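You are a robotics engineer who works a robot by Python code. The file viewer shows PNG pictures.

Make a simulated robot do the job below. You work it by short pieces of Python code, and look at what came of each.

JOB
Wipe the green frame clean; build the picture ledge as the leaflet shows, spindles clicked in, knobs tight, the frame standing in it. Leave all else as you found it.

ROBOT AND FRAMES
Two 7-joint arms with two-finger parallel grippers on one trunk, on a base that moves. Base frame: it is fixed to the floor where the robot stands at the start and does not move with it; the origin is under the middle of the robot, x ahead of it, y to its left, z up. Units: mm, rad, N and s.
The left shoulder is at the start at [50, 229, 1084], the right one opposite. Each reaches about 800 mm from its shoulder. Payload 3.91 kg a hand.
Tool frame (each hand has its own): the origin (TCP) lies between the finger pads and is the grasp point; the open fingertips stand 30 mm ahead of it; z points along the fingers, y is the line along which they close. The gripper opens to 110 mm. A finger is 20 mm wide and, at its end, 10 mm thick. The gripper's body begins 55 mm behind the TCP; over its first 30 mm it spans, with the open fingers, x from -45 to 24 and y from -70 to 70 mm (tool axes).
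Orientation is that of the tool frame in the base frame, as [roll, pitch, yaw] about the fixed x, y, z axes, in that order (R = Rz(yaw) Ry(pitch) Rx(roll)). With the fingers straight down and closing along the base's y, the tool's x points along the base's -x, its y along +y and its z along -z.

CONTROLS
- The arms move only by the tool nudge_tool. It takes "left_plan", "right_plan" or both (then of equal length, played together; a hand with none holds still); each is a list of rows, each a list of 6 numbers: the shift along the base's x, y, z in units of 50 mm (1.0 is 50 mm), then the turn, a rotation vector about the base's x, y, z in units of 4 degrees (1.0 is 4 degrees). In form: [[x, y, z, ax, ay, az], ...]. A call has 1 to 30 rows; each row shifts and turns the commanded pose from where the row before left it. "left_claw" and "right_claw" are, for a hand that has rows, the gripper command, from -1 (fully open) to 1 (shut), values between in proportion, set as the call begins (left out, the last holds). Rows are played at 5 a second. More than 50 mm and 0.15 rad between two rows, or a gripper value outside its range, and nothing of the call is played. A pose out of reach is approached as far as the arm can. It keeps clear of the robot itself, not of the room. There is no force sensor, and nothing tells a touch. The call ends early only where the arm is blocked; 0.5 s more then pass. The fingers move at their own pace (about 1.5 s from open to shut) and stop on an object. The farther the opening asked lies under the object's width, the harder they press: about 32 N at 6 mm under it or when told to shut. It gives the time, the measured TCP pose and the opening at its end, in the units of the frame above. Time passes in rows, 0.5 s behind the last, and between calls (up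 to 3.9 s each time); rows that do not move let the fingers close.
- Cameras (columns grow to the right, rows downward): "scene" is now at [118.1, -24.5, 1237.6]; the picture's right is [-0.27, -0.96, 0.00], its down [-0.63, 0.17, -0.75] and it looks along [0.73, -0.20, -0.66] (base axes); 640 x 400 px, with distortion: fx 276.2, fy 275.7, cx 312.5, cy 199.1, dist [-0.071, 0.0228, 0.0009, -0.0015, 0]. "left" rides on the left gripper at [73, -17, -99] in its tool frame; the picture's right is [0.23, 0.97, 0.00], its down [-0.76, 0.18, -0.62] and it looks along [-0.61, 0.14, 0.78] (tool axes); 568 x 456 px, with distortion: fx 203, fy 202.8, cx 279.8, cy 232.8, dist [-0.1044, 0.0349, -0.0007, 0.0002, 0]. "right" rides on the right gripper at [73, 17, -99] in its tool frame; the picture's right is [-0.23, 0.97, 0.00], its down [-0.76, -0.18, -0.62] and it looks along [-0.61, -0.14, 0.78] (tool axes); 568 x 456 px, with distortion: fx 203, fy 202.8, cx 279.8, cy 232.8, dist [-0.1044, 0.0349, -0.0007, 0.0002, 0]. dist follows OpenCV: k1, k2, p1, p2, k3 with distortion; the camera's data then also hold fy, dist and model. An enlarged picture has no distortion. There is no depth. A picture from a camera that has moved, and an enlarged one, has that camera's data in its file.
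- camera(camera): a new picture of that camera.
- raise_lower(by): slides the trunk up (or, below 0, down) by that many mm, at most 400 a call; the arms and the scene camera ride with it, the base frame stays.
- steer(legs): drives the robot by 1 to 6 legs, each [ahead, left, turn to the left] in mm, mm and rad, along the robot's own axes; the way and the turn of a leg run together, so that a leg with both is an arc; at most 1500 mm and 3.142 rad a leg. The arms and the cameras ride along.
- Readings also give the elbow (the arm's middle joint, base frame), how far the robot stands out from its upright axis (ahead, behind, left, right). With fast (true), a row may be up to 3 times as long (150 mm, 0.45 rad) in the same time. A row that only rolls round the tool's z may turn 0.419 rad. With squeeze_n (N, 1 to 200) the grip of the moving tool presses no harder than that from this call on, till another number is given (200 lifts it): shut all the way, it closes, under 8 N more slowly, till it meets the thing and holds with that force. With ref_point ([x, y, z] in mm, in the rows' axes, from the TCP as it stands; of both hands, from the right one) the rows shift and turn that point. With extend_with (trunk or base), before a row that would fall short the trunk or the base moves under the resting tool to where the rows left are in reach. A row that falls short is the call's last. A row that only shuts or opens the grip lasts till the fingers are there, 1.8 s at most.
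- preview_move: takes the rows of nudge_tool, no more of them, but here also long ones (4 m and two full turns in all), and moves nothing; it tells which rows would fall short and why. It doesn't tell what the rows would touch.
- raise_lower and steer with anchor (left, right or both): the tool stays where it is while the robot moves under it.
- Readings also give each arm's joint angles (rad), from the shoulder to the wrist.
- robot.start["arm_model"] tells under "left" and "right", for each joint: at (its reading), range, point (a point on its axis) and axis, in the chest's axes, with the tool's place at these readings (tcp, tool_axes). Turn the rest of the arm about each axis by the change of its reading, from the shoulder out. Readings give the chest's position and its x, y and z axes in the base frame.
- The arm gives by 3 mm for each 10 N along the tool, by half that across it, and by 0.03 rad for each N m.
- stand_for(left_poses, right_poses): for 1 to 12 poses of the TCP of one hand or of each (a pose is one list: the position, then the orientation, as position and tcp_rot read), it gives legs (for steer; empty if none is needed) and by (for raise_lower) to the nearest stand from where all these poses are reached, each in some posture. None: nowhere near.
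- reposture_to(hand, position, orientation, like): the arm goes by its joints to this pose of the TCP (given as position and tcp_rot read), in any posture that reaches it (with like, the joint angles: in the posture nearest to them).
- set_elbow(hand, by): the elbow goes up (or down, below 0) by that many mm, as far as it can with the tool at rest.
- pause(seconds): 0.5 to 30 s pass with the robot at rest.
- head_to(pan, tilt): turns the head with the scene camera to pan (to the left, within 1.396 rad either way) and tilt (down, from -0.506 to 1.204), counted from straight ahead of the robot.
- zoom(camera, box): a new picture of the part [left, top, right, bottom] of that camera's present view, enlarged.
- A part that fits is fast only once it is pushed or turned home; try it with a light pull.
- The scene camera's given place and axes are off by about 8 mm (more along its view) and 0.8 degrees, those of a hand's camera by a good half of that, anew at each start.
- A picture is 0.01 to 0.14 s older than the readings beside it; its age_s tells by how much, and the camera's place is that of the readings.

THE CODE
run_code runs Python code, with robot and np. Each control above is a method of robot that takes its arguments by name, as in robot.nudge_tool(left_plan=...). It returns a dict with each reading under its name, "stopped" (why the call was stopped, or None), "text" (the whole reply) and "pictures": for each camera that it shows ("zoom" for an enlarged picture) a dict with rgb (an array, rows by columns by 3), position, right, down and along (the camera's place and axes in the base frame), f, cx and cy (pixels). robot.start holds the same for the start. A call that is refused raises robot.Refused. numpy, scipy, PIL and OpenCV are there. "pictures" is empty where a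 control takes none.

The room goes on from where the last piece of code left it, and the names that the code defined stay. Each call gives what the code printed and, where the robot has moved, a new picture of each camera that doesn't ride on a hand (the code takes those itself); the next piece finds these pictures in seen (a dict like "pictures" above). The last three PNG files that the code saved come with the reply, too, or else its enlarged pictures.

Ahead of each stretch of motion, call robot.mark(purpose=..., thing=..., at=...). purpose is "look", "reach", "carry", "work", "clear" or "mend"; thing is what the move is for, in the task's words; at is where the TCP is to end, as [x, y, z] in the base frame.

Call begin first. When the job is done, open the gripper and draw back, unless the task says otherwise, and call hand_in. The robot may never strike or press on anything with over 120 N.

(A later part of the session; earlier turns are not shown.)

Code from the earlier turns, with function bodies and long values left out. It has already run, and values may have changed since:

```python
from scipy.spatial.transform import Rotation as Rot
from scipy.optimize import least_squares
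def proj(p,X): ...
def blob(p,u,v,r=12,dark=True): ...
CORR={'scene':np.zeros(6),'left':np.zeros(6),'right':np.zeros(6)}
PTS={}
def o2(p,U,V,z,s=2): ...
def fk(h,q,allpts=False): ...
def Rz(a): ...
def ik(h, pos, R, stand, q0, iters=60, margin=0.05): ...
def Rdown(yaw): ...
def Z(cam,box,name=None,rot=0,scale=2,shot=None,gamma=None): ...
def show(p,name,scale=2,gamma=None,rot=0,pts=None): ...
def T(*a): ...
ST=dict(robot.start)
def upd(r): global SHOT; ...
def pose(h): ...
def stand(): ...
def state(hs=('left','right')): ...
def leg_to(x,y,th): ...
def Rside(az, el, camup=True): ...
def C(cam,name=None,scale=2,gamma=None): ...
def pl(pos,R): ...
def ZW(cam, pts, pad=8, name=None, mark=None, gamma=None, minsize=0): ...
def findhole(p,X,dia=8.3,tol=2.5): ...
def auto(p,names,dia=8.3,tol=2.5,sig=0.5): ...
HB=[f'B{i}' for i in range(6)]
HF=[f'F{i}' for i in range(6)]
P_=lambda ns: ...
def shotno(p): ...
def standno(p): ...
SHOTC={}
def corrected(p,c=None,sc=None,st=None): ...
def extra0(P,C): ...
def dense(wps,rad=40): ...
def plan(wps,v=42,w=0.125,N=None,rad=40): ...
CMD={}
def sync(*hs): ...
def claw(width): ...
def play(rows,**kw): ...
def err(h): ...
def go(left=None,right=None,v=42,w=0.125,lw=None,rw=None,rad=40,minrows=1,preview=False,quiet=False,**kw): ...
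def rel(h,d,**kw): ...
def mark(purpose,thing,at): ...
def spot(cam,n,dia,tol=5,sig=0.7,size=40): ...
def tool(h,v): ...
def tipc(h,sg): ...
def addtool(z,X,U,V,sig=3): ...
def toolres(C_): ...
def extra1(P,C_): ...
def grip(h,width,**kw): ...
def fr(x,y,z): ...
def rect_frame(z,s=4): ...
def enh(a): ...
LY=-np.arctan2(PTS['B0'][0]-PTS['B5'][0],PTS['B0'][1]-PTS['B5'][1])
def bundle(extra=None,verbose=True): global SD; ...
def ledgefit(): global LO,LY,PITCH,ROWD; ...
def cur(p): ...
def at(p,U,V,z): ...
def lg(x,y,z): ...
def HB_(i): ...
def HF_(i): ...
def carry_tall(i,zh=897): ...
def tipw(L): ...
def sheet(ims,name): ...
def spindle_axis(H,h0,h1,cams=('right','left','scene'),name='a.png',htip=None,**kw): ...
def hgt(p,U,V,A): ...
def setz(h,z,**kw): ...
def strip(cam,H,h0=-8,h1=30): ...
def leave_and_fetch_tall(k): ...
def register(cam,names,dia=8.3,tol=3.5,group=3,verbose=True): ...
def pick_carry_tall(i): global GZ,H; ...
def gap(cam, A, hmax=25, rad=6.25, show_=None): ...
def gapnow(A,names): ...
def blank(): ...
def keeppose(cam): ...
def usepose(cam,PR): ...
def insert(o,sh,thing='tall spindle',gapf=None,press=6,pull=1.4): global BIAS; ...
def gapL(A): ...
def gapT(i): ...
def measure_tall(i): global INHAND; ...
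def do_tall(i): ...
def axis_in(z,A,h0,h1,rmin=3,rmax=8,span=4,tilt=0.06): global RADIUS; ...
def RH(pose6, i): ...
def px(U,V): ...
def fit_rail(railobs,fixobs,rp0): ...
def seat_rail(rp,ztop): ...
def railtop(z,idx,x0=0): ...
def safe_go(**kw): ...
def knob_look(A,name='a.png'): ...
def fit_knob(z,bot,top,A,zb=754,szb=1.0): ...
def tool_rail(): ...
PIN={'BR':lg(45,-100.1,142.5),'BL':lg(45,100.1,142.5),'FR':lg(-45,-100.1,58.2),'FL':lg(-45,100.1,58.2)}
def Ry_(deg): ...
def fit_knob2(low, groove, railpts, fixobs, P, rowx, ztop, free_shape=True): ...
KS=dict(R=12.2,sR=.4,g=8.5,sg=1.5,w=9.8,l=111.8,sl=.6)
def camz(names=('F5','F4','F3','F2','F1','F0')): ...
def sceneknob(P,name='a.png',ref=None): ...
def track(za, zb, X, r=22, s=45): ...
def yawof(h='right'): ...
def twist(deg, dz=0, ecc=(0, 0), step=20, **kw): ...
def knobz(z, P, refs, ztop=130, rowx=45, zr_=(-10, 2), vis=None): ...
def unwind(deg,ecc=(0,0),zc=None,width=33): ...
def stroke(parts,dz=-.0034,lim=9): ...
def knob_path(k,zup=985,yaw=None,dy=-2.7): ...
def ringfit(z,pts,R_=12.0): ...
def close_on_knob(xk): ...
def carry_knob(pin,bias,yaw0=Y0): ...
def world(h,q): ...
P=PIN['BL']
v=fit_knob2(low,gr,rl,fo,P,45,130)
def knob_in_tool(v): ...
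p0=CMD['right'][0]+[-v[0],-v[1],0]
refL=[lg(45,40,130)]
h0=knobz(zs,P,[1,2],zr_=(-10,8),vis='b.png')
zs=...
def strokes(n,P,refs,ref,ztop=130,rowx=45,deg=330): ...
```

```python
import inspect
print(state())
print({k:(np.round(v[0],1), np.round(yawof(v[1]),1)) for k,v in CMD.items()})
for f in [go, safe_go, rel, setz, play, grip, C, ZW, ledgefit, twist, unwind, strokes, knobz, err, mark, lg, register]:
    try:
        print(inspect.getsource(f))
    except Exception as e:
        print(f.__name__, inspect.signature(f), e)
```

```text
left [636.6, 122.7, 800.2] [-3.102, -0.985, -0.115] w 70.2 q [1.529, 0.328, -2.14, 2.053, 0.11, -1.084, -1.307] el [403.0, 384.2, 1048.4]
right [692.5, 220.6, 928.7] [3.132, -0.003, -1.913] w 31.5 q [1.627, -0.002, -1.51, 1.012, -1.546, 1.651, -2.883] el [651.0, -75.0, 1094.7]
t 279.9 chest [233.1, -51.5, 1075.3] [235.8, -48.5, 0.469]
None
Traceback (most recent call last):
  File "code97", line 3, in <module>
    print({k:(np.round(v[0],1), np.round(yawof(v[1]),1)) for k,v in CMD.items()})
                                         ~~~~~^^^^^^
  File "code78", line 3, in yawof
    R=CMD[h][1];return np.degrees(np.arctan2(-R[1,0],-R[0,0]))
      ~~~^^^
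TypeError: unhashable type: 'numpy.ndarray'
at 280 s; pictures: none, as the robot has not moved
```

```python
print({k:(np.round(v[0],1), np.round(yawof(k),1)) for k,v in CMD.items()})
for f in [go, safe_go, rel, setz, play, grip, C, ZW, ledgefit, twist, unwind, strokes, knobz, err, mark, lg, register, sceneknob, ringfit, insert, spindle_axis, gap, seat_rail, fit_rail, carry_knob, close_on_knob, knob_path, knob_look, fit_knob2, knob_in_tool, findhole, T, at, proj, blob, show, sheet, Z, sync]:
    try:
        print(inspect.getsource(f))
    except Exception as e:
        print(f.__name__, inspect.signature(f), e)
```

```text
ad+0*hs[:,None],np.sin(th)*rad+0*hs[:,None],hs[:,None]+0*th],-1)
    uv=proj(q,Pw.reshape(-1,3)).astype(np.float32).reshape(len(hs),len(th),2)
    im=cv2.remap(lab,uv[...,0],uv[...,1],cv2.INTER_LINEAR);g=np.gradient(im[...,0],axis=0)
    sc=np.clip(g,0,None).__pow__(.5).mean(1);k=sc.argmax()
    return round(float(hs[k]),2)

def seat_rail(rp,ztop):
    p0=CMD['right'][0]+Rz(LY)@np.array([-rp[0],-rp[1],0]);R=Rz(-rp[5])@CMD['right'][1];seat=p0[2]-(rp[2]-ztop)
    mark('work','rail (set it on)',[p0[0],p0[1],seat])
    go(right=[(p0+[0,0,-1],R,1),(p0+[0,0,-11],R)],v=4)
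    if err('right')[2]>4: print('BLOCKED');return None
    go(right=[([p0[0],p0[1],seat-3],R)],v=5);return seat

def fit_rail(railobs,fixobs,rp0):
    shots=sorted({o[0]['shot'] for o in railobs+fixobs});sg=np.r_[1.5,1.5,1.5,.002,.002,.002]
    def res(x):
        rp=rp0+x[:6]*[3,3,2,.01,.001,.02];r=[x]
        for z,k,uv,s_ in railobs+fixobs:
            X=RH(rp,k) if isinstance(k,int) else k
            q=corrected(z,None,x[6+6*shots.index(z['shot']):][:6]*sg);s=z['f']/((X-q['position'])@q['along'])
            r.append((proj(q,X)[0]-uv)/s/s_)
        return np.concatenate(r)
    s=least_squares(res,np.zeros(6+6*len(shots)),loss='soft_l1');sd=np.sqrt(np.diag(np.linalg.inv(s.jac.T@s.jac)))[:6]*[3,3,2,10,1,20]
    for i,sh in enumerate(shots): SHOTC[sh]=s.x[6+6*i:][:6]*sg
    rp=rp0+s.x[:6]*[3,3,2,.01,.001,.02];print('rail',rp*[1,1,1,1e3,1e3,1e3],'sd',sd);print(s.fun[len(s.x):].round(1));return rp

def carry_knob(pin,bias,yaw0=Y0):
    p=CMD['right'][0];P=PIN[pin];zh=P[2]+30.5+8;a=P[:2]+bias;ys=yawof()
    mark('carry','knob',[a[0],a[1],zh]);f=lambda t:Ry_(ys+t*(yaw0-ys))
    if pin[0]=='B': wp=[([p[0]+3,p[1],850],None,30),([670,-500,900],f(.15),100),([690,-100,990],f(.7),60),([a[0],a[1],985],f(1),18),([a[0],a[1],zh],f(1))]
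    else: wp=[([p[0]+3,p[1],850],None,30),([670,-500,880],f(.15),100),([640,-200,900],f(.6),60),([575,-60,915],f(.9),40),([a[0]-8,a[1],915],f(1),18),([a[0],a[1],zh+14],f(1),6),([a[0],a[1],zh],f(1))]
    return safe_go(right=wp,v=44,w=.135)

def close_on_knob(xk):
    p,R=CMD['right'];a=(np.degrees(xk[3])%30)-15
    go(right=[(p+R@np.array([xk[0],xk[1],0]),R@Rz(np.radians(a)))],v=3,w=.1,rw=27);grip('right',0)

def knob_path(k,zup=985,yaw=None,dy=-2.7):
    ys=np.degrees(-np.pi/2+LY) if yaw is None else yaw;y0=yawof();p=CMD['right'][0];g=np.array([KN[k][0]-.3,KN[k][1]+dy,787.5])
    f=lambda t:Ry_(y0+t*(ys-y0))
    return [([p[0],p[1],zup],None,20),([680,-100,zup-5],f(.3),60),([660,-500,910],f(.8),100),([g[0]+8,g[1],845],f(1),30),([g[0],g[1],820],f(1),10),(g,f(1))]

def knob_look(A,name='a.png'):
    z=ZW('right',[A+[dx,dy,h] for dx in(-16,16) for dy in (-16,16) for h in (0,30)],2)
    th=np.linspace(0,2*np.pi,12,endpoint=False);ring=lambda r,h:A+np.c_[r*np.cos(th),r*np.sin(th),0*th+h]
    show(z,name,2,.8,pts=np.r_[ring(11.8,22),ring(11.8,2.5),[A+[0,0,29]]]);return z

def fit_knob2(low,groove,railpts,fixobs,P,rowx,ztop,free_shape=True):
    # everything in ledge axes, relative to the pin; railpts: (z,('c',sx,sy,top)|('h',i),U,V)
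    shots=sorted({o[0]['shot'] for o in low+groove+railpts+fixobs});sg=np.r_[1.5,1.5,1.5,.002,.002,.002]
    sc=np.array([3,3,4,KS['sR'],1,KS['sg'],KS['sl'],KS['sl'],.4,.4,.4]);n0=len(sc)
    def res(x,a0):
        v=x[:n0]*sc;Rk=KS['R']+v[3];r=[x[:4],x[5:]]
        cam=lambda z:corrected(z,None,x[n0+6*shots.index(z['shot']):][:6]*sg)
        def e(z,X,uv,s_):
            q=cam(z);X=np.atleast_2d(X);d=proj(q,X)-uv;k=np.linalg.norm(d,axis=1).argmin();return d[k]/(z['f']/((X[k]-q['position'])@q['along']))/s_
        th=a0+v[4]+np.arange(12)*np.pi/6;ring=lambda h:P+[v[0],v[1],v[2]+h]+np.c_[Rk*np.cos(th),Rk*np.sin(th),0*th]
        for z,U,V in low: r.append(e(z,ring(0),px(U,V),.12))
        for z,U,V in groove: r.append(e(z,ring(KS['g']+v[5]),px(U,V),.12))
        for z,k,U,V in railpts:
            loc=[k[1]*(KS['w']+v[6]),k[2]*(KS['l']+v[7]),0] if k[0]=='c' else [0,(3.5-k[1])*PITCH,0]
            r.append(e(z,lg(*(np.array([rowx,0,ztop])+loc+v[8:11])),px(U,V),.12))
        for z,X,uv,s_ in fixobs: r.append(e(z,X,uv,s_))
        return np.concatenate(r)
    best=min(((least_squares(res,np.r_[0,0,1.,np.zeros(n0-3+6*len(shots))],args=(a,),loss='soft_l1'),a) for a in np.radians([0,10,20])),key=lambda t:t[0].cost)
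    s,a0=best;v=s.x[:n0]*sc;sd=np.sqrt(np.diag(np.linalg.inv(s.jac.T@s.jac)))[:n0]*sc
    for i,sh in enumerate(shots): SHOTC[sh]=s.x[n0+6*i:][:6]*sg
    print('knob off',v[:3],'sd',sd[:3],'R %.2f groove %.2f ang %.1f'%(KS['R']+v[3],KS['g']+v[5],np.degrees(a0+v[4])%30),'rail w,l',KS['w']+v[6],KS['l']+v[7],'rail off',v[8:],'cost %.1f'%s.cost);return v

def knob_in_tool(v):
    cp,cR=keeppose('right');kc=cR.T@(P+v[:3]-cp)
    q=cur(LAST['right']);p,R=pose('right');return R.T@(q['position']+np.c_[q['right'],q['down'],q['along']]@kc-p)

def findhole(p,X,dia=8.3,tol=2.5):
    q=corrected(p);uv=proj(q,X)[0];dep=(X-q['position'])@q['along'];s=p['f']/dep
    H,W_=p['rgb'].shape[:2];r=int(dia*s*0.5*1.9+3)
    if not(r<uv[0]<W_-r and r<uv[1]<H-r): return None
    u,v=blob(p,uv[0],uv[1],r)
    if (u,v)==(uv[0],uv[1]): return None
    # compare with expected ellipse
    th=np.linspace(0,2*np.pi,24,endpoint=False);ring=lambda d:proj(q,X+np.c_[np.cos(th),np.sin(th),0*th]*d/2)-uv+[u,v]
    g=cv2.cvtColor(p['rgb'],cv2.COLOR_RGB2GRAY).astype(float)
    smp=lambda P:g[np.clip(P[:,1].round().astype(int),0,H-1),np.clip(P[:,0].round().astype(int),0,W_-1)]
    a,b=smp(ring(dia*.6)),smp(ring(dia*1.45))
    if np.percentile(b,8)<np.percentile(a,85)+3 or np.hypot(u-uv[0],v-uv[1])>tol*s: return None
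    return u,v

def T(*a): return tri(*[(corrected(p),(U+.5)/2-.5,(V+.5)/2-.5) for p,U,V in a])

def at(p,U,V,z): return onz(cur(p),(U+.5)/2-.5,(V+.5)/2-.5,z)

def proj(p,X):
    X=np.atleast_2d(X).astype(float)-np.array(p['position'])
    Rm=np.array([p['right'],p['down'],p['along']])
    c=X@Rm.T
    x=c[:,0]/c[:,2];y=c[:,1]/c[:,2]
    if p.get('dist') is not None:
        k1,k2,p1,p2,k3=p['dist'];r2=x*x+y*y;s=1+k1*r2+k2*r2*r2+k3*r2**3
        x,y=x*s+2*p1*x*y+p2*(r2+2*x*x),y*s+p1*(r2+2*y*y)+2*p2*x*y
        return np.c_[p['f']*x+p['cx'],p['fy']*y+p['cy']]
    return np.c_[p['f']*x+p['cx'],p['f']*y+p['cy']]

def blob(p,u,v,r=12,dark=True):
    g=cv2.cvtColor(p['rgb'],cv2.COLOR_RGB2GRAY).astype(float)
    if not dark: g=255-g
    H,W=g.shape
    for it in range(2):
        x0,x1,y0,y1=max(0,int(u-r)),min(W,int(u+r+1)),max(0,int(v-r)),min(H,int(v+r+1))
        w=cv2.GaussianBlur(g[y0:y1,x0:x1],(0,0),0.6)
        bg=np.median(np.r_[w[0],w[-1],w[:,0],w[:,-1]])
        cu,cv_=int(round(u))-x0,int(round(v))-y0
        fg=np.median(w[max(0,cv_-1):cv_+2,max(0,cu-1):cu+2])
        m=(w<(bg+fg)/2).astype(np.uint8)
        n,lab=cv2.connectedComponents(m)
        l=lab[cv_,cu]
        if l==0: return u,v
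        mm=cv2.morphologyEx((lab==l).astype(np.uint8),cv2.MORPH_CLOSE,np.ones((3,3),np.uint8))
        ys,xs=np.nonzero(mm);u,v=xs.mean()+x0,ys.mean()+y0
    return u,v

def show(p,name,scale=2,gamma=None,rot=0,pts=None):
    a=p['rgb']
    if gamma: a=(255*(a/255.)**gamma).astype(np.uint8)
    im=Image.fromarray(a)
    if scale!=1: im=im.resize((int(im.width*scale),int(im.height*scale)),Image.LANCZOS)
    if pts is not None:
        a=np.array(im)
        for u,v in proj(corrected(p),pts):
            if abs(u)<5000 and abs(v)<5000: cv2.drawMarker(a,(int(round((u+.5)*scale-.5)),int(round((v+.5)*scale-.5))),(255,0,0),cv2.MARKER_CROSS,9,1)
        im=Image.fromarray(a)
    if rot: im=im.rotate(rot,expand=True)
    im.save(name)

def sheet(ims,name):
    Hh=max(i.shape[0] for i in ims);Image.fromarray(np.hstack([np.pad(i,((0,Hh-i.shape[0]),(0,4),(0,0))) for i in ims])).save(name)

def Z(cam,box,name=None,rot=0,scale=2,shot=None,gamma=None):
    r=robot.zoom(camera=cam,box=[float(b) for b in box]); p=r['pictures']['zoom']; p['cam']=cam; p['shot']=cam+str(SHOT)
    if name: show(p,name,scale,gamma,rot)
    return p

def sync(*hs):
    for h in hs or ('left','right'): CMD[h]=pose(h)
at 280 s; pictures: none, as the robot has not moved
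```

```python
print({k:(np.round(v[0],1), np.round(yawof(k),1)) for k,v in CMD.items()})
```

```text
{'left': (array([632.5, 122.9, 790. ]), np.float64(175.9)), 'right': (array([698.1, 218.1, 931. ]), np.float64(70.0))}
at 280 s; pictures: none, as the robot has not moved
```

```python
zs=ZW('scene',[lg(x,y,z) for x in(-70,110) for y in(-125,135) for z in(-20,200)],4,'a.png',gamma=.7)
pl_=C('left','b.png',2,.7);pr_=C('right','c.png',2,.7)
```

```text
at 280 s; pictures: a.png, b.png, c.png
```

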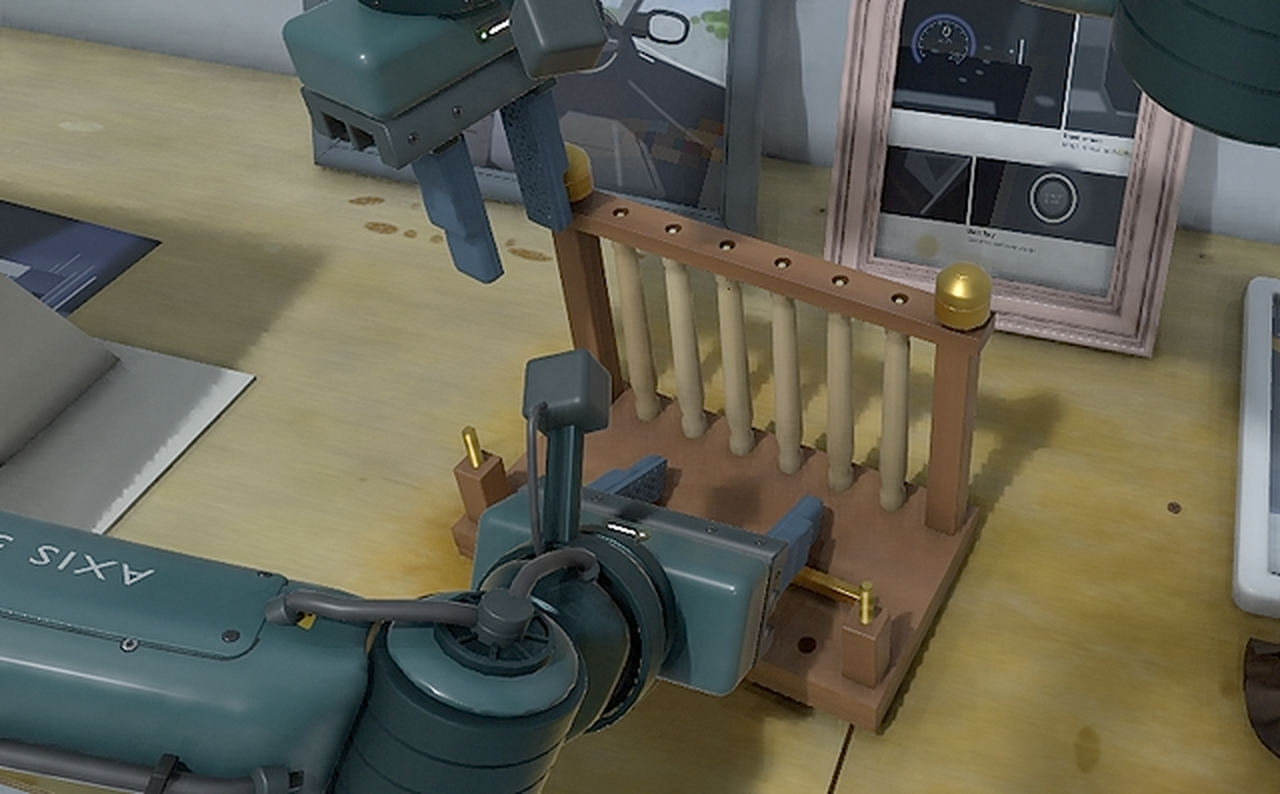

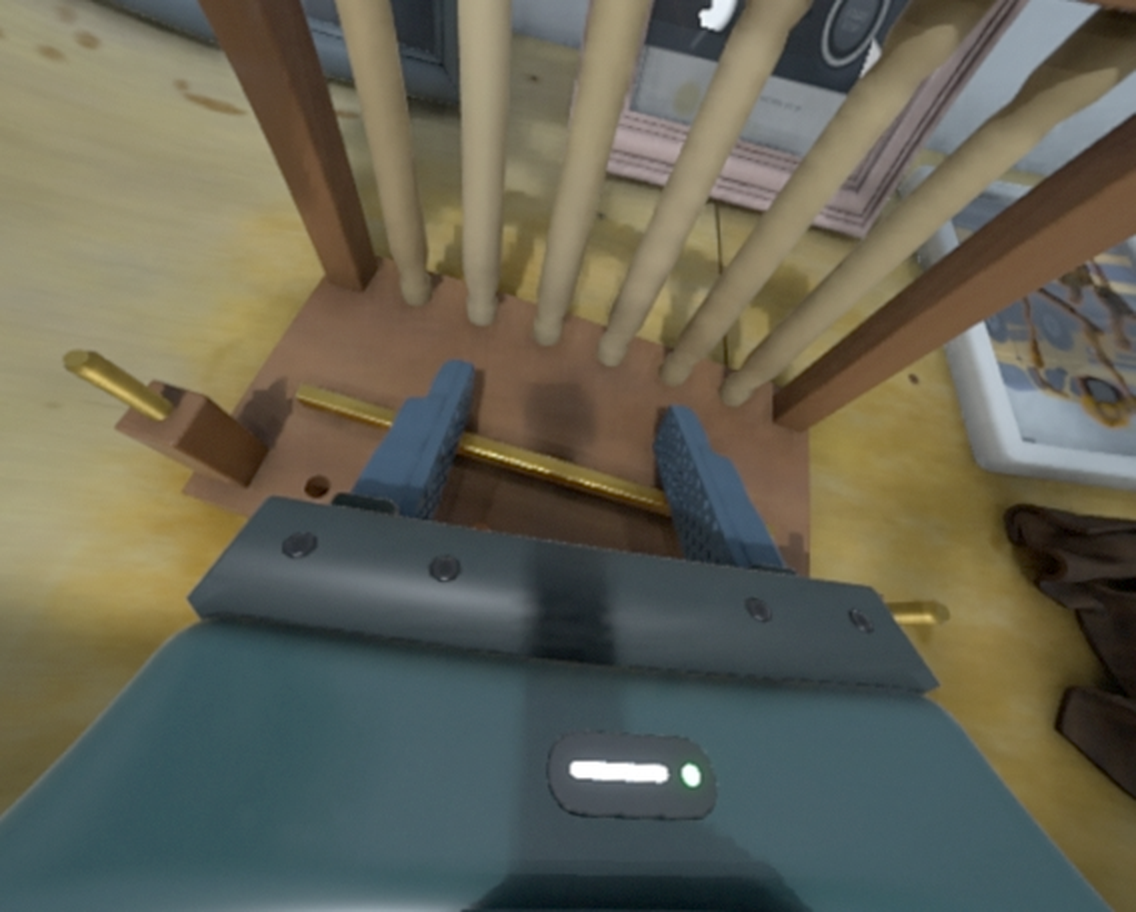

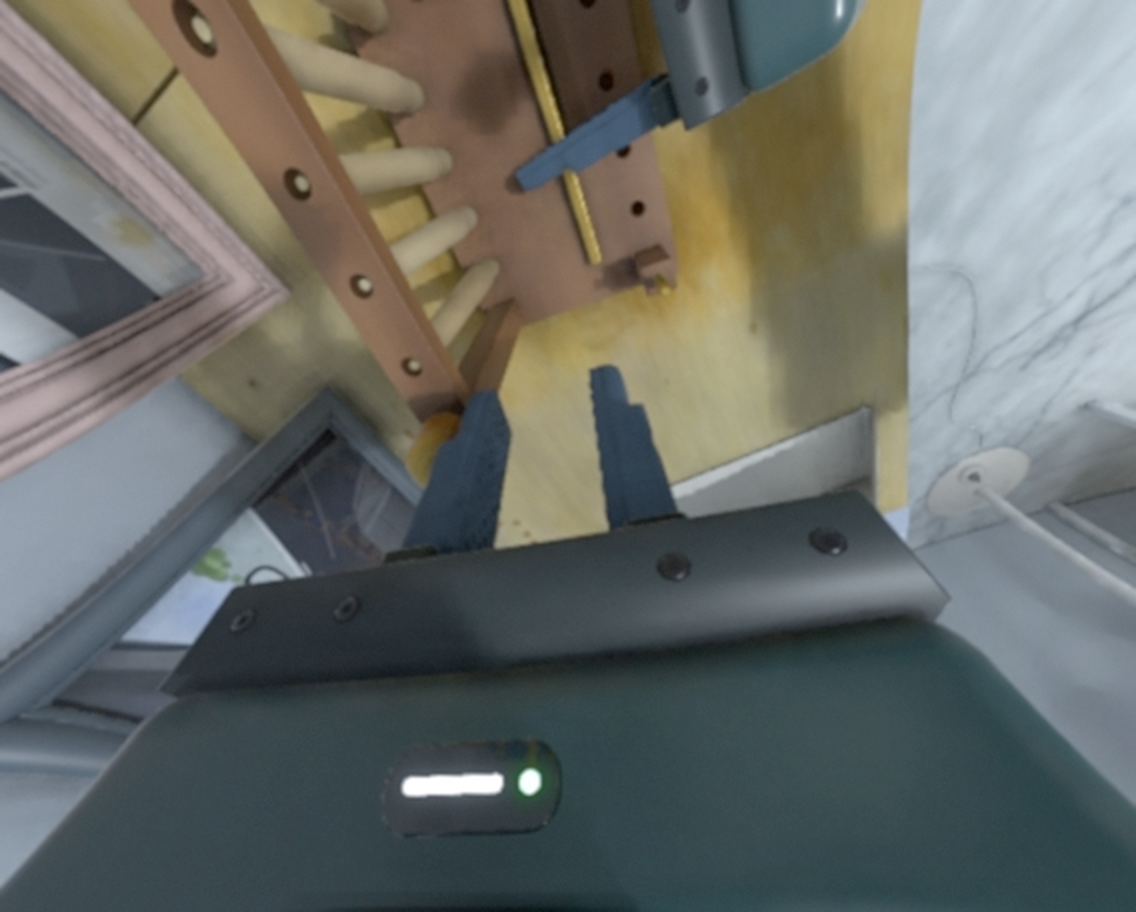

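```python
LO0,LY0=LO.copy(),LY
def Lrail(i,row=45,z=130): return np.array([row,(3.5-i)*PITCH,z])
def LF(i): return np.array([-45,(2.5-i)*PITCH,0.])
def LB(i): return np.array([45,(2.5-i)*PITCH,0.])
pinL={'FL':np.array([-45,100.1,58.2]),'FR':np.array([-45,-100.1,58.2])}
def fit6(obs,flat=False,x0=None,sig=.3,free_cam=True):
    shots=sorted({o[0]['shot'] for o in obs});sg=np.r_[1.5,1.5,1.5,.002,.002,.002]
    def pose_(x):
        if flat: return LO0+[x[0],x[1],0],Rz(LY0+x[5]/1e3)
        return LO0+x[:3],Rot.from_rotvec(x[3:6]/1e3).as_matrix()@Rz(LY0)
    def res(x):
        o,R=pose_(x);r=[x[6:],x[:6]*1e-4]
        for z,L,U,V in obs:
            X=o+R@L;q=corrected(z,None,x[6+6*shots.index(z['shot']):][:6]*sg);s=z['f']/((X-q['position'])@q['along'])
            r.append((proj(q,X)[0]-px(U,V))/s/sig)
        return np.concatenate(r)
    s=least_squares(res,np.zeros(6+6*len(shots)),loss='soft_l1')
    for i,sh in enumerate(shots): SHOTC[sh]=s.x[6+6*i:][:6]*sg
    print('d',s.x[:3].round(1),'rot deg',np.degrees(s.x[3:6]/1e3).round(2),'res',s.fun[6*len(shots)+6:].round(1))
    return pose_(s.x)
obs=[(zs,Lrail(i+1),*uv) for i,uv in enumerate([(620,212),(672,229),(727,245),(782,263),(840,280),(899,298)])]
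obs+=[(zs,pinL['FL'],470,430),(zs,pinL['FR'],867,586),(zs,LF(5),806,645)]
obs+=[(pl_,LF(0),317,487),(pl_,pinL['FL'],75,360),(pl_,pinL['FR'],940,612)]
obs+=[(pr_,Lrail(1),413,367),(pr_,Lrail(2),362,286),(pr_,Lrail(3),298,184),(pr_,LF(0),638,208),(pr_,LF(2),606,80)]
o6,R6=fit6(obs,sig=.5)
for nm,L in dict(BL=[45,100.1,142],FLb=[-57,112,-20],FRb=[-57,-112,-20],BLb=[57,112,-20],BRb=[57,-112,-20]).items(): print(nm,o6+R6@np.array(L))
print(err('left'),err('right'))
```

```text
d [9.  4.7 4.8] rot deg [ 0.49  4.12 -7.91] res [-0.2  0.8  0.2 -0.  -0.6  0.6  0.2 -0.2 -0.1  0.5  0.5  0.8 -1.8 -1.1  0.1 -1.   1.2 -0.6 -0.3  0.2  0.3 -0.6  0.2  0.3  0.1 -0.   0.2  0.   0.2
 -0.2 -0.6  0.9  0.3 -0.6]
BL [729.17 213.37 910.68]
FLb [620.64 248.38 756.45]
FRb [574.02  29.29 756.81]
BLb [731.85 224.7  748.22]
BRb [685.23   5.6  748.58]
[  4.06  -0.2   10.18  19.87 -27.03 -10.64] [-5.61  2.46 -2.32  0.43 10.04  6.85]
at 280 s; pictures: none, as the robot has not moved
```

```python
p=CMD['right'][0];d=np.array([-.978,.208,0])
mark('mend','ledge (let it settle on the table)',p+24*d+[0,0,5])
go(right=[(p+24*d+[0,0,5],None)],v=2.5)
print(err('left'))
zs=ZW('scene',[lg(x,y,z) for x in(-70,110) for y in(-125,135) for z in(-20,200)],4,'a.png',gamma=.7)
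pl_=C('left','b.png',2,.7);pr_=C('right','c.png',2,.7)
```

```text
right N 12 [674.4, 224.3, 932.8] err [-0.23  1.17 -3.22  0.4  -1.84  1.86] w 33.0
[  2.96   0.4    5.58   8.36 -13.78  -2.7 ]
at 283 s; pictures: scene, a.png, b.png, c.png
```

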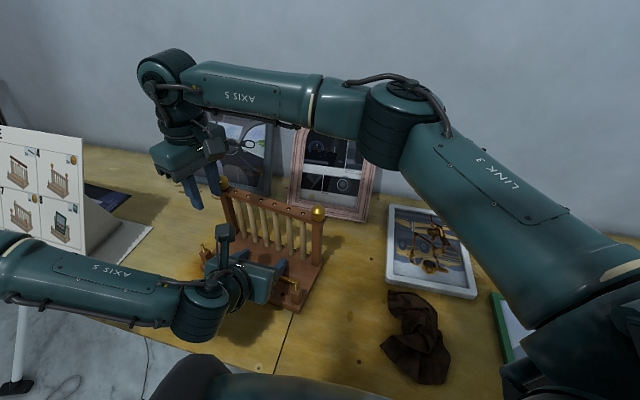

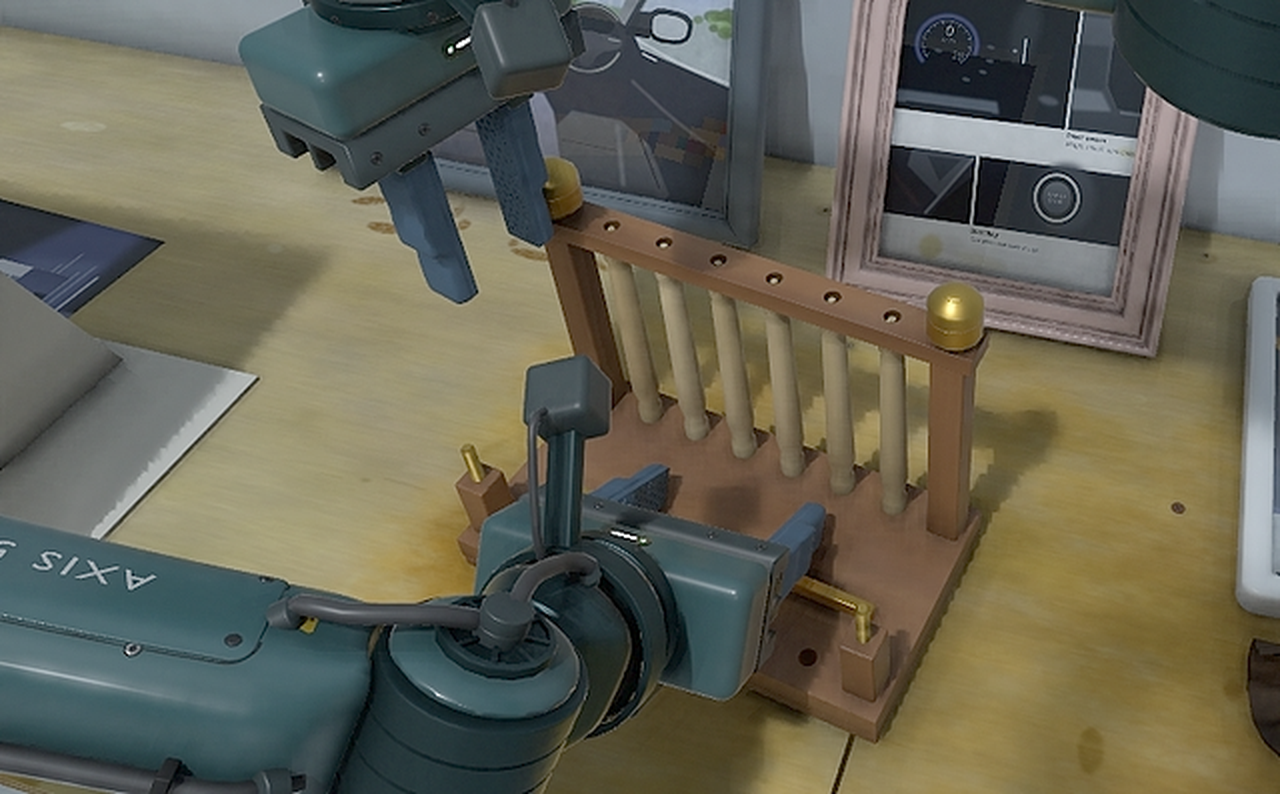

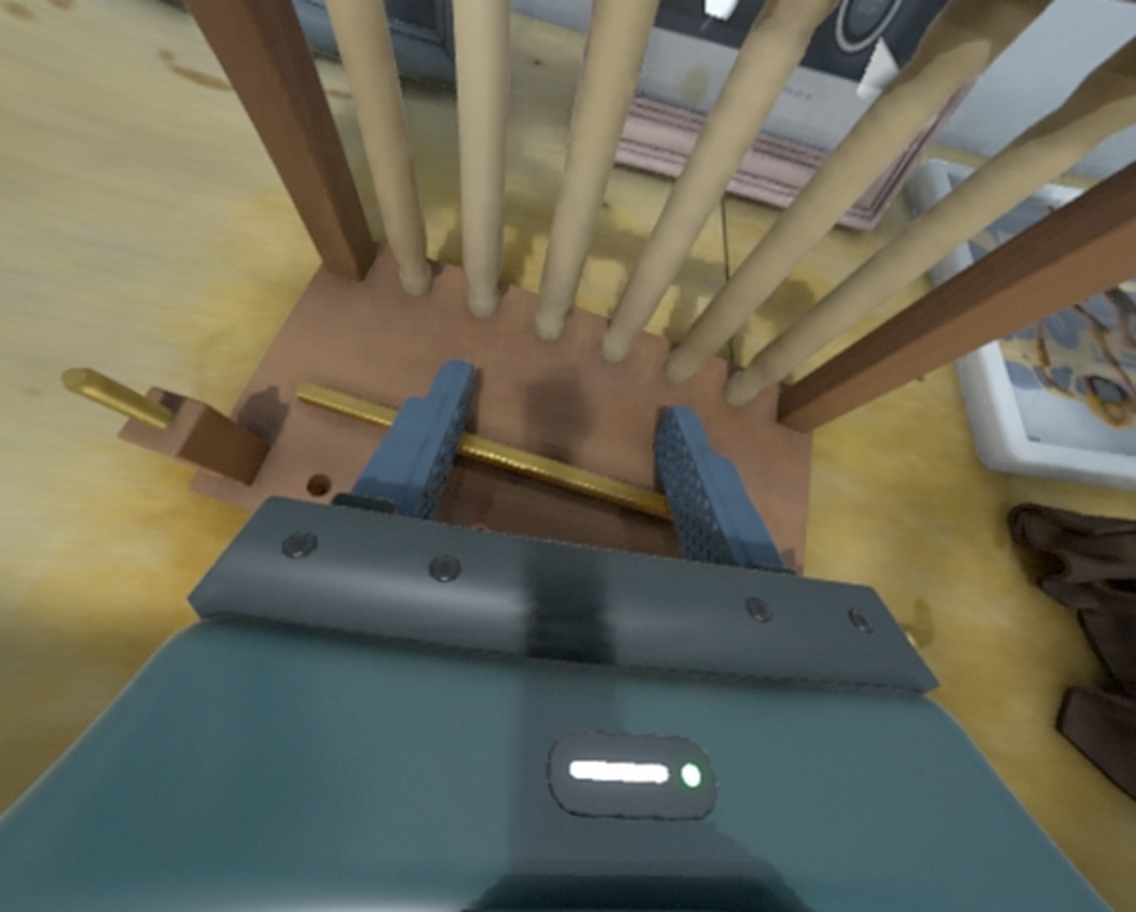

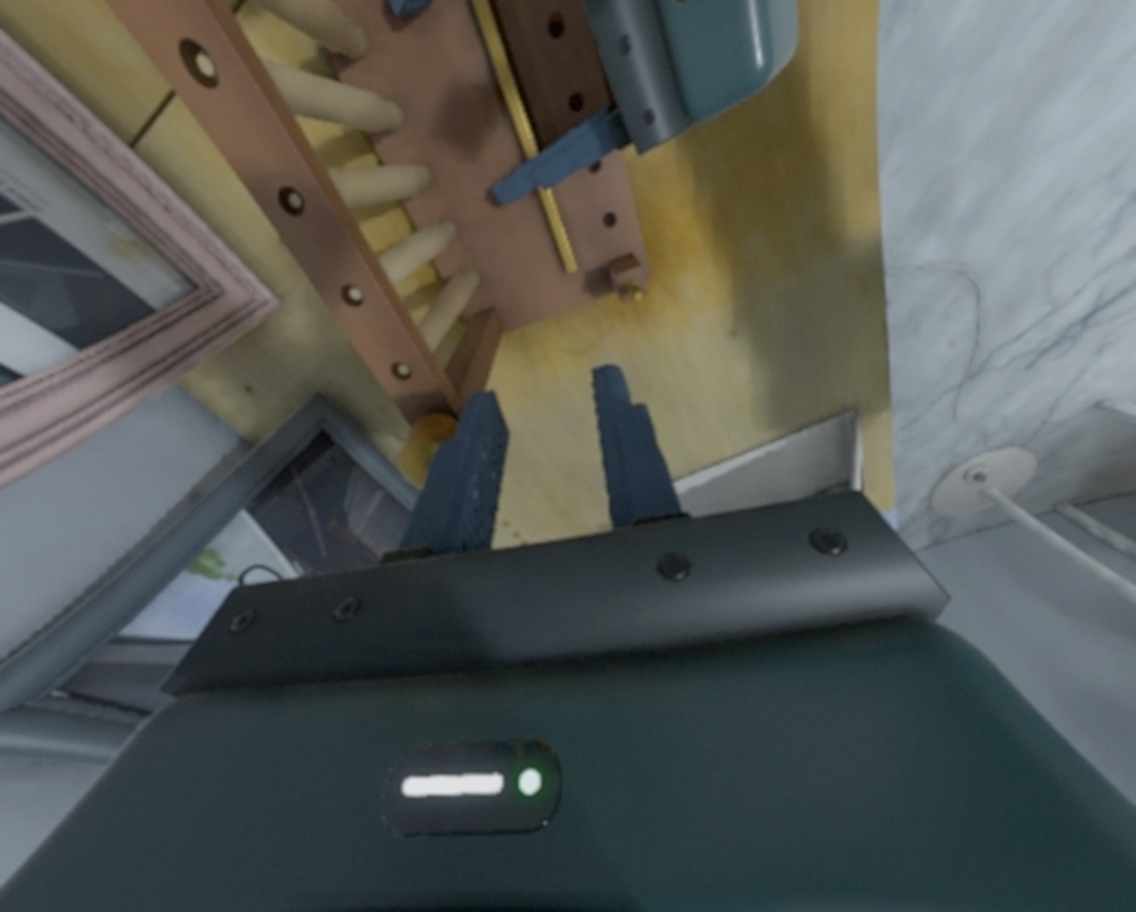

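```python
obs=[(zs,Lrail(i+1),*uv) for i,uv in enumerate([(612,226),(663,243),(718,260),(773,278),(832,297),(892,316)])]
obs+=[(zs,pinL['FL'],468,448),(zs,LF(5),808,657)]
obs+=[(pl_,LF(0),318,485),(pl_,pinL['FL'],72,380)]
obs+=[(pr_,Lrail(1),402,370),(pr_,Lrail(2),353,294),(pr_,Lrail(3),291,200),(pr_,Lrail(4),198,62),(pr_,LF(0),610,219),(pr_,LF(2),576,102),(pr_,LF(3),556,26)]
o6,R6=fit6(obs,sig=.4)
o6,R6=fit6(obs,flat=True,sig=.4)
def set_ledge(o,R):
    global LO,LY
    LO=np.array(o);LY=np.arctan2(R[1,0],R[0,0])
    for i in range(6): PTS['B%d'%i]=lg(*LB(i));PTS['F%d'%i]=lg(*LF(i))
    for k,(x,y,z) in dict(BR=(45,-100.13,142.5),BL=(45,100.13,142.5),FR=(-45,-100.13,58.2),FL=(-45,100.13,58.2)).items(): PIN[k]=lg(x,y,z)
    for i in range(1,7): PTS['RB%d'%i]=lg(*Lrail(i))
    print('ledge',LO,np.degrees(LY))
set_ledge(o6,R6);print(PIN)
zs=ZW('scene',[lg(x,y,z) for x in(-60,60) for y in(-115,115) for z in(-20,160)],4,'a.png',mark=[lg(*Lrail(i)) for i in range(8)]+P_(HB+HF).tolist()+list(PIN.values()),gamma=.7)
```

```text
d [8.  5.5 0.8] rot deg [-0.03 -0.02 -8.46] res [-1.3  0.2  0.5  0.  -0.3  0.5  1.   0.5  0.1  0.1  0.2  0.4 -0.9 -2.1  0.4 -0.8 -0.   0.9  0.1 -1.3  0.   0.5 -0.1  0.4  0.6 -0.2  0.7 -0.1 -0.7
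  1.5  0.1 -0.8 -0.5 -1.4]
d [8.  5.6 0. ] rot deg [ 0.    0.   -8.43] res [-1.3  0.2  0.5  0.  -0.2  0.5  1.   0.5  0.1  0.2  0.2  0.5 -0.9 -2.2  0.3 -1.1 -0.2  0.9  0.3 -1.2  0.   0.4 -0.1  0.3  0.6 -0.3  0.8  0.  -0.7
  1.4  0.1 -0.8 -0.5 -1.3]
ledge [653.37 127.56 767.62] -12.530760937904153
{'BR': array([675.57,  20.05, 910.12]), 'BL': array([719.02, 215.54, 910.12]), 'FR': array([587.72,  39.58, 825.82]), 'FL': array([631.16, 235.07, 825.82])}
at 283 s; pictures: a.png
```

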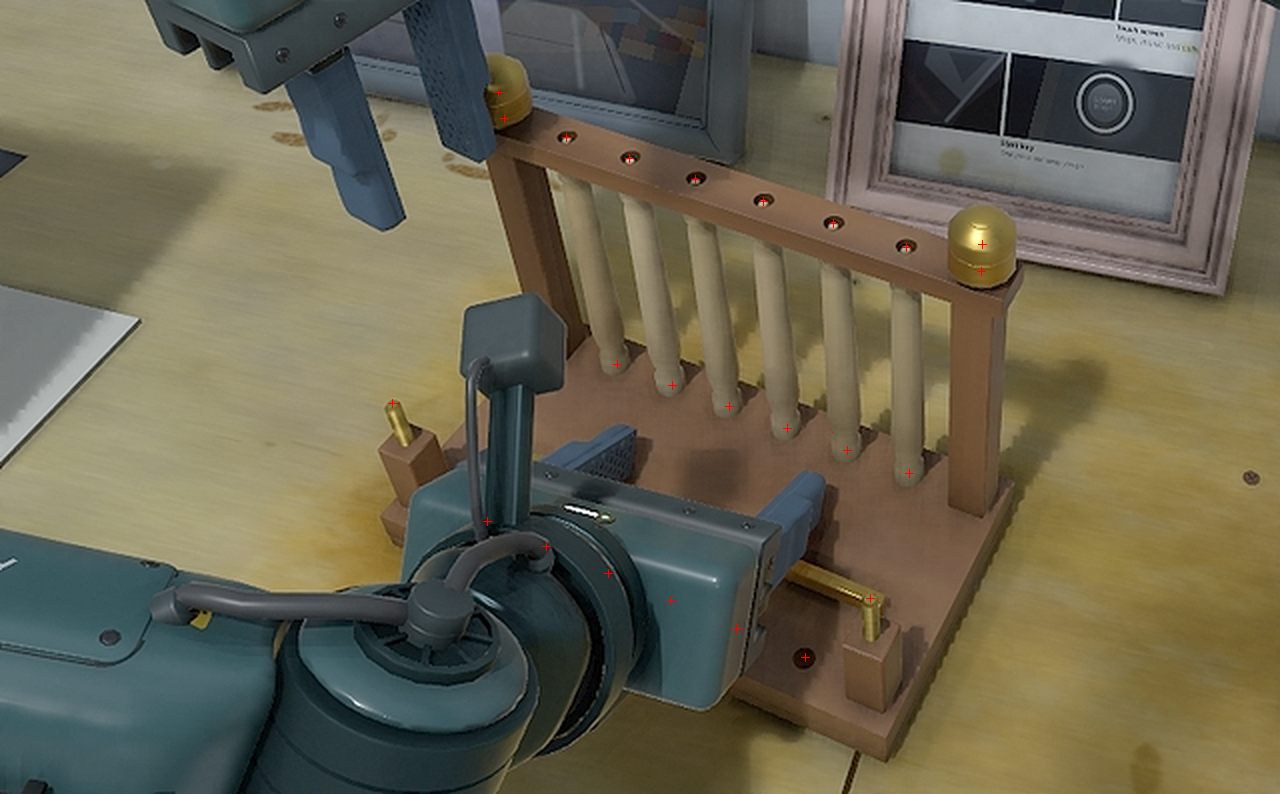

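```python
P=PIN['BL'];p=CMD['right'][0];a=P[:2]+[.7,-.5]
mark('mend','knob (take hold again)',[a[0],a[1],938])
safe_go(right=[([p[0],p[1],970],None,10),([a[0],a[1],970],None,10),([a[0],a[1],938],None)],v=16,rw=38)
p,R=pose('right')
z=ZW('right',[p+R@np.array([dx,dy,dz]) for dx in(-18,22) for dy in(-25,25) for dz in(5,38)]+[PTS['RB1']+[0,-8,0]],3,'a.png',gamma=.7)
refL=[lg(45,36,130)]
zs=sceneknob(P,'b.png',refL)
print(knobz(zs,P,[1,2],zr_=(-11,0),vis='b.png'))
```

```text
right N 9 [720.8, 216.6, 934.7] err [ 1.08  1.56 -3.3   0.4  -1.84  1.86] w 37.8
(-7.65, 28, 4.4)
at 285 s; pictures: scene, a.png, b.png
```

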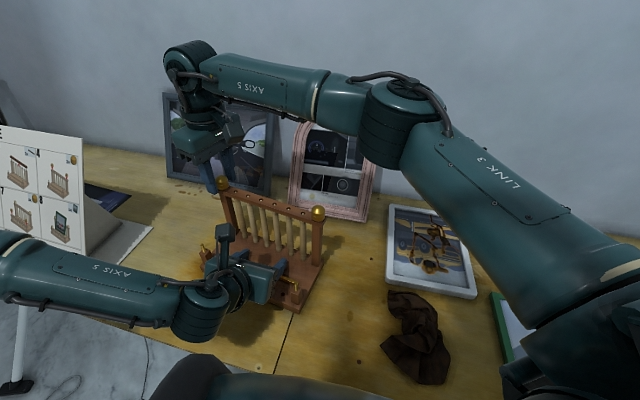

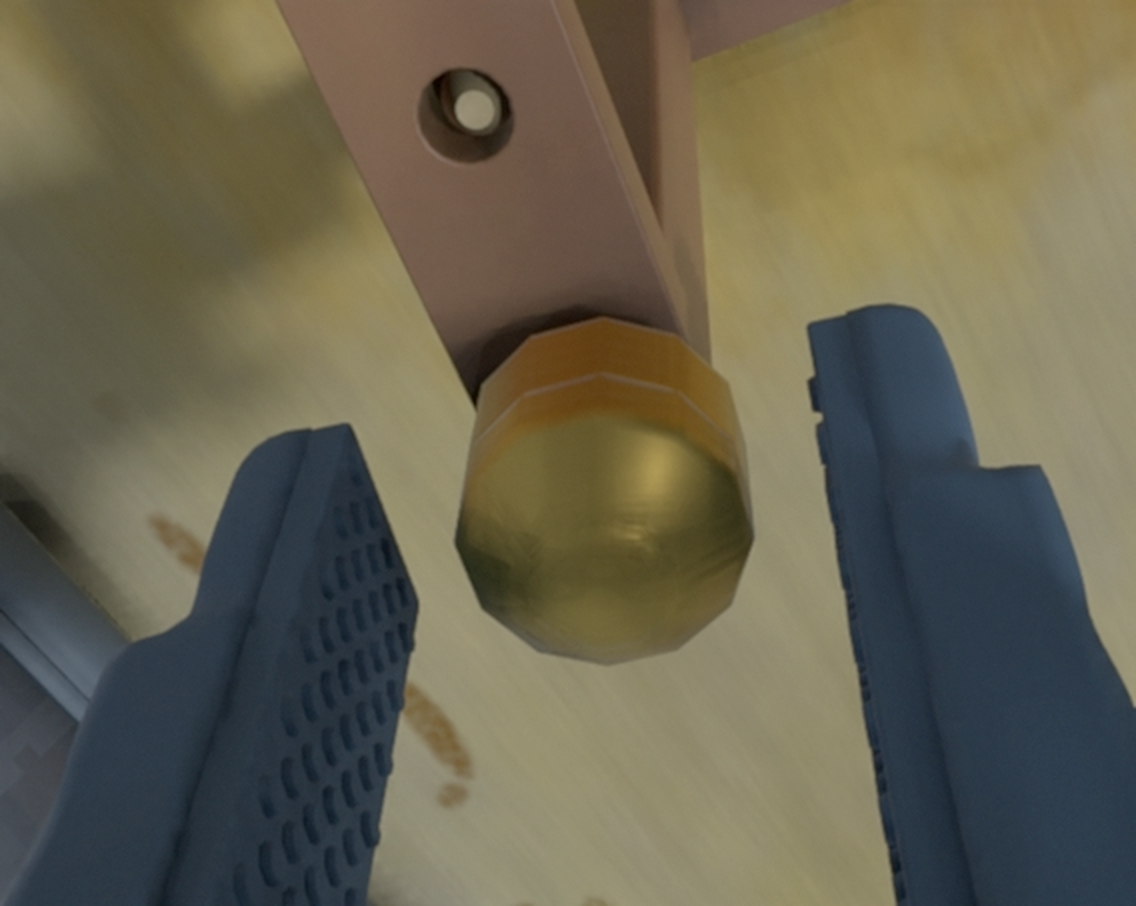

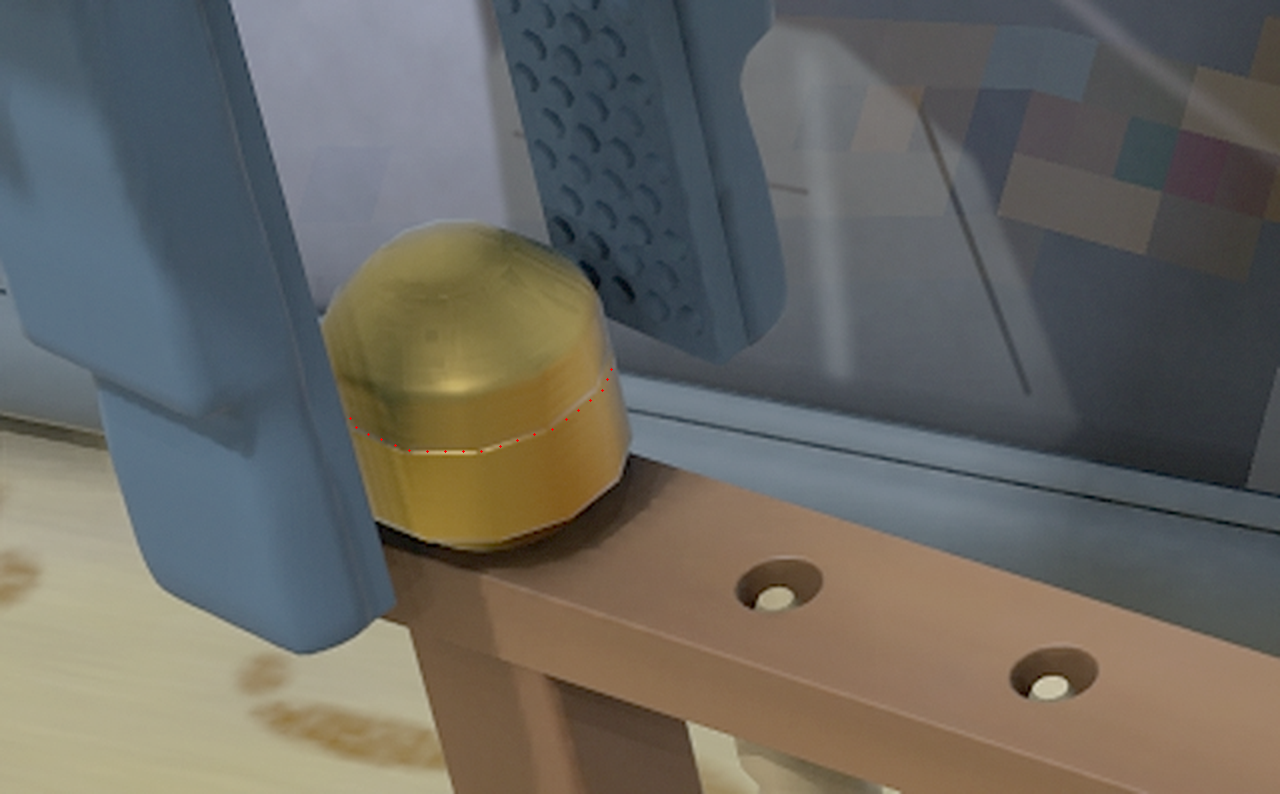

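```python
def ringfit2(z,low,groove,z0=32):
    q=cur(z);p,R=pose('right')
    def res(x):
        th=x[3]+np.arange(12)*np.pi/6;r=[]
        for pts,h in ((low,0),(groove,KS['g'])):
            m=proj(q,p+np.c_[x[0]+12*np.cos(th),x[1]+12*np.sin(th),0*th+x[2]-h]@R.T)
            r+=[(m-px(U,V))[np.linalg.norm(m-px(U,V),axis=1).argmin()] for U,V in pts]
        return np.concatenate(r+[[(x[2]-z0)/1.5]])
    b=min((least_squares(res,[0,0,z0,a]) for a in np.radians([0,10,20])),key=lambda s:s.cost)
    print('knob in tool',b.x[:3],'vertex angle %.1f'%(np.degrees(b.x[3])%30),'cost %.1f'%b.cost);return b.x
xk=ringfit2(z,[(482,385),(532,338),(603,318),(677,335),(729,382)],[(527,393),(604,373),(678,391),(731,437)])
xk=ringfit2(z,[(482,385),(532,338),(603,318),(677,335),(729,382)],[(527,393),(604,373),(678,391),(731,437)],35)
print(CORR)
```

```text
knob in tool [ 2.03  0.32 32.77] vertex angle 12.3 cost 3.5
knob in tool [ 1.64  0.21 33.57] vertex angle 12.3 cost 4.0
{'scene': array([ 10.27,   1.26, -13.6 ,  -0.  ,   0.01,  -0.01]), 'left': array([-2.41,  0.95, -0.17,  0.  , -0.01,  0.  ]), 'right': array([ 3.18,  1.67,  3.41, -0.  ,  0.  ,  0.  ])}
at 285 s; pictures: none, as the robot has not moved
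```

```python
p,R=CMD['right'];t=p+R@np.array([1.7,.25,0])+[0,0,-1.5]
mark('work','knob (screw it tight)',t)
go(right=[(t,None)],v=3,rw=27);grip('right',0)
if 21<ST['right_width']<24.5:
    twist(-330,-.8)
    zs=sceneknob(P,None,refL);print(knobz(zs,P,[1,2],zr_=(-11,0),vis='b.png'))
```

```text
right N 2 [718.7, 214.1, 933.1] err [-0.2   0.57 -3.4  -0.29 -3.72  1.86] w 26.8
right w 22.7 err [-0.5   0.37 -4.3   0.4  -1.84  1.86]
twist -330 yaw 100 cmdz 935.7 err [-1.    0.47 -3.2   1.35  3.88 -2.73] w 22.7 q7 2.805 left [  8.36 -13.78  -2.7 ]
(-7.85, 10, 2.8)
at 290 s; pictures: scene, b.png
```

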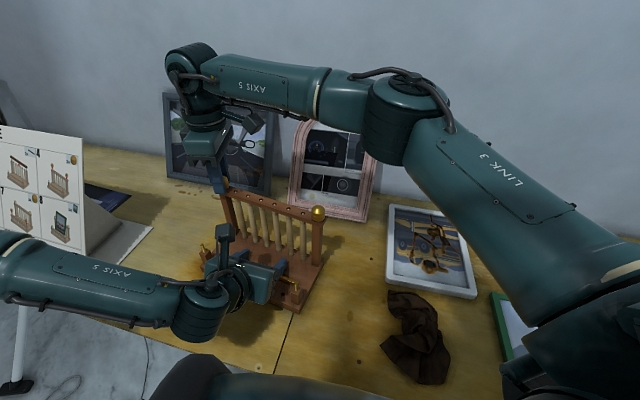

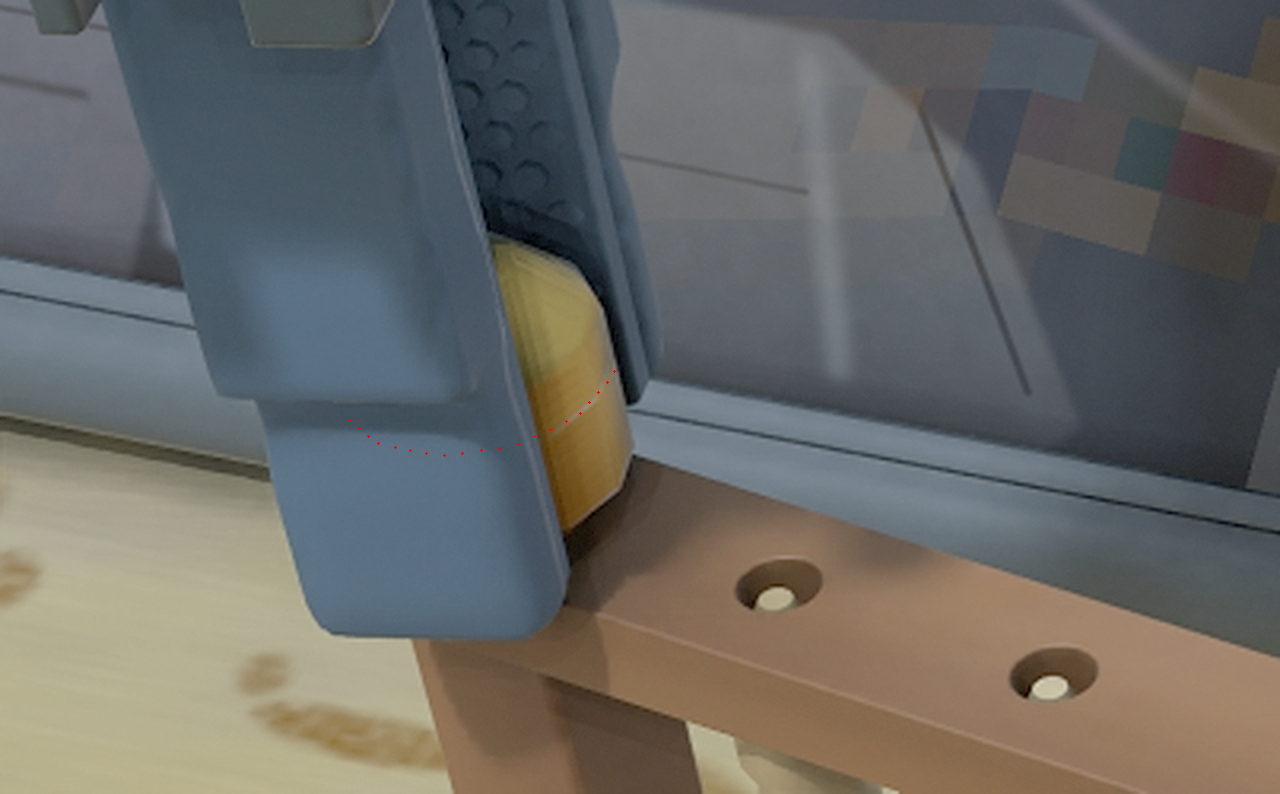

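```python
def unwind(deg,ecc=(0,0),zc=None,width=35):
    p,R=CMD['right'];d=R@np.array([ecc[0],ecc[1],0.]);dz=0 if zc is None else zc-p[2]
    grip('right',width)
    n=int(np.ceil(abs(deg)/24))+1;w=np.ones(n);w[0]=w[-1]=.5;w/=w.sum()
    rows=np.c_[np.outer(w,d)/50,0*w,0*w,deg*w/4];rows[0,2]+=dz/100;rows[1,2]+=dz/100;play({'right':rows},fast=True)
    print('unwound yaw %.0f'%yawof(),'q7',ST['right_joint angles'][6],'err',err('right'),'w',ST['right_width'])
unwind(330,zc=937)
zs=sceneknob(P,None,refL);print('BL',knobz(zs,P,[1,2],zr_=(-11,0),vis='b.png'))
zs2=sceneknob(PIN['BR'],None);print('BR',knobz(zs2,PIN['BR'],[5,6],zr_=(-11,0),vis='c.png'))
p,R=pose('right')
z=ZW('right',[p+R@np.array([dx,dy,dz]) for dx in(-18,22) for dy in(-25,25) for dz in(5,38)]+[PTS['RB1']+[0,-8,0]],3,'a.png',gamma=.7)
```

```text
right w 34.6 err [-0.3   0.77 -2.7   0.71  1.74  0.26]
unwound yaw 70 q7 -2.967 err [ 1.    1.27 -3.3  -3.62  1.74  3.86] w 34.6
BL (-8.6, 27, 4.0)
BR (-8.55, 24, 7.0)
at 294 s; pictures: scene, b.png, c.png, a.png
```

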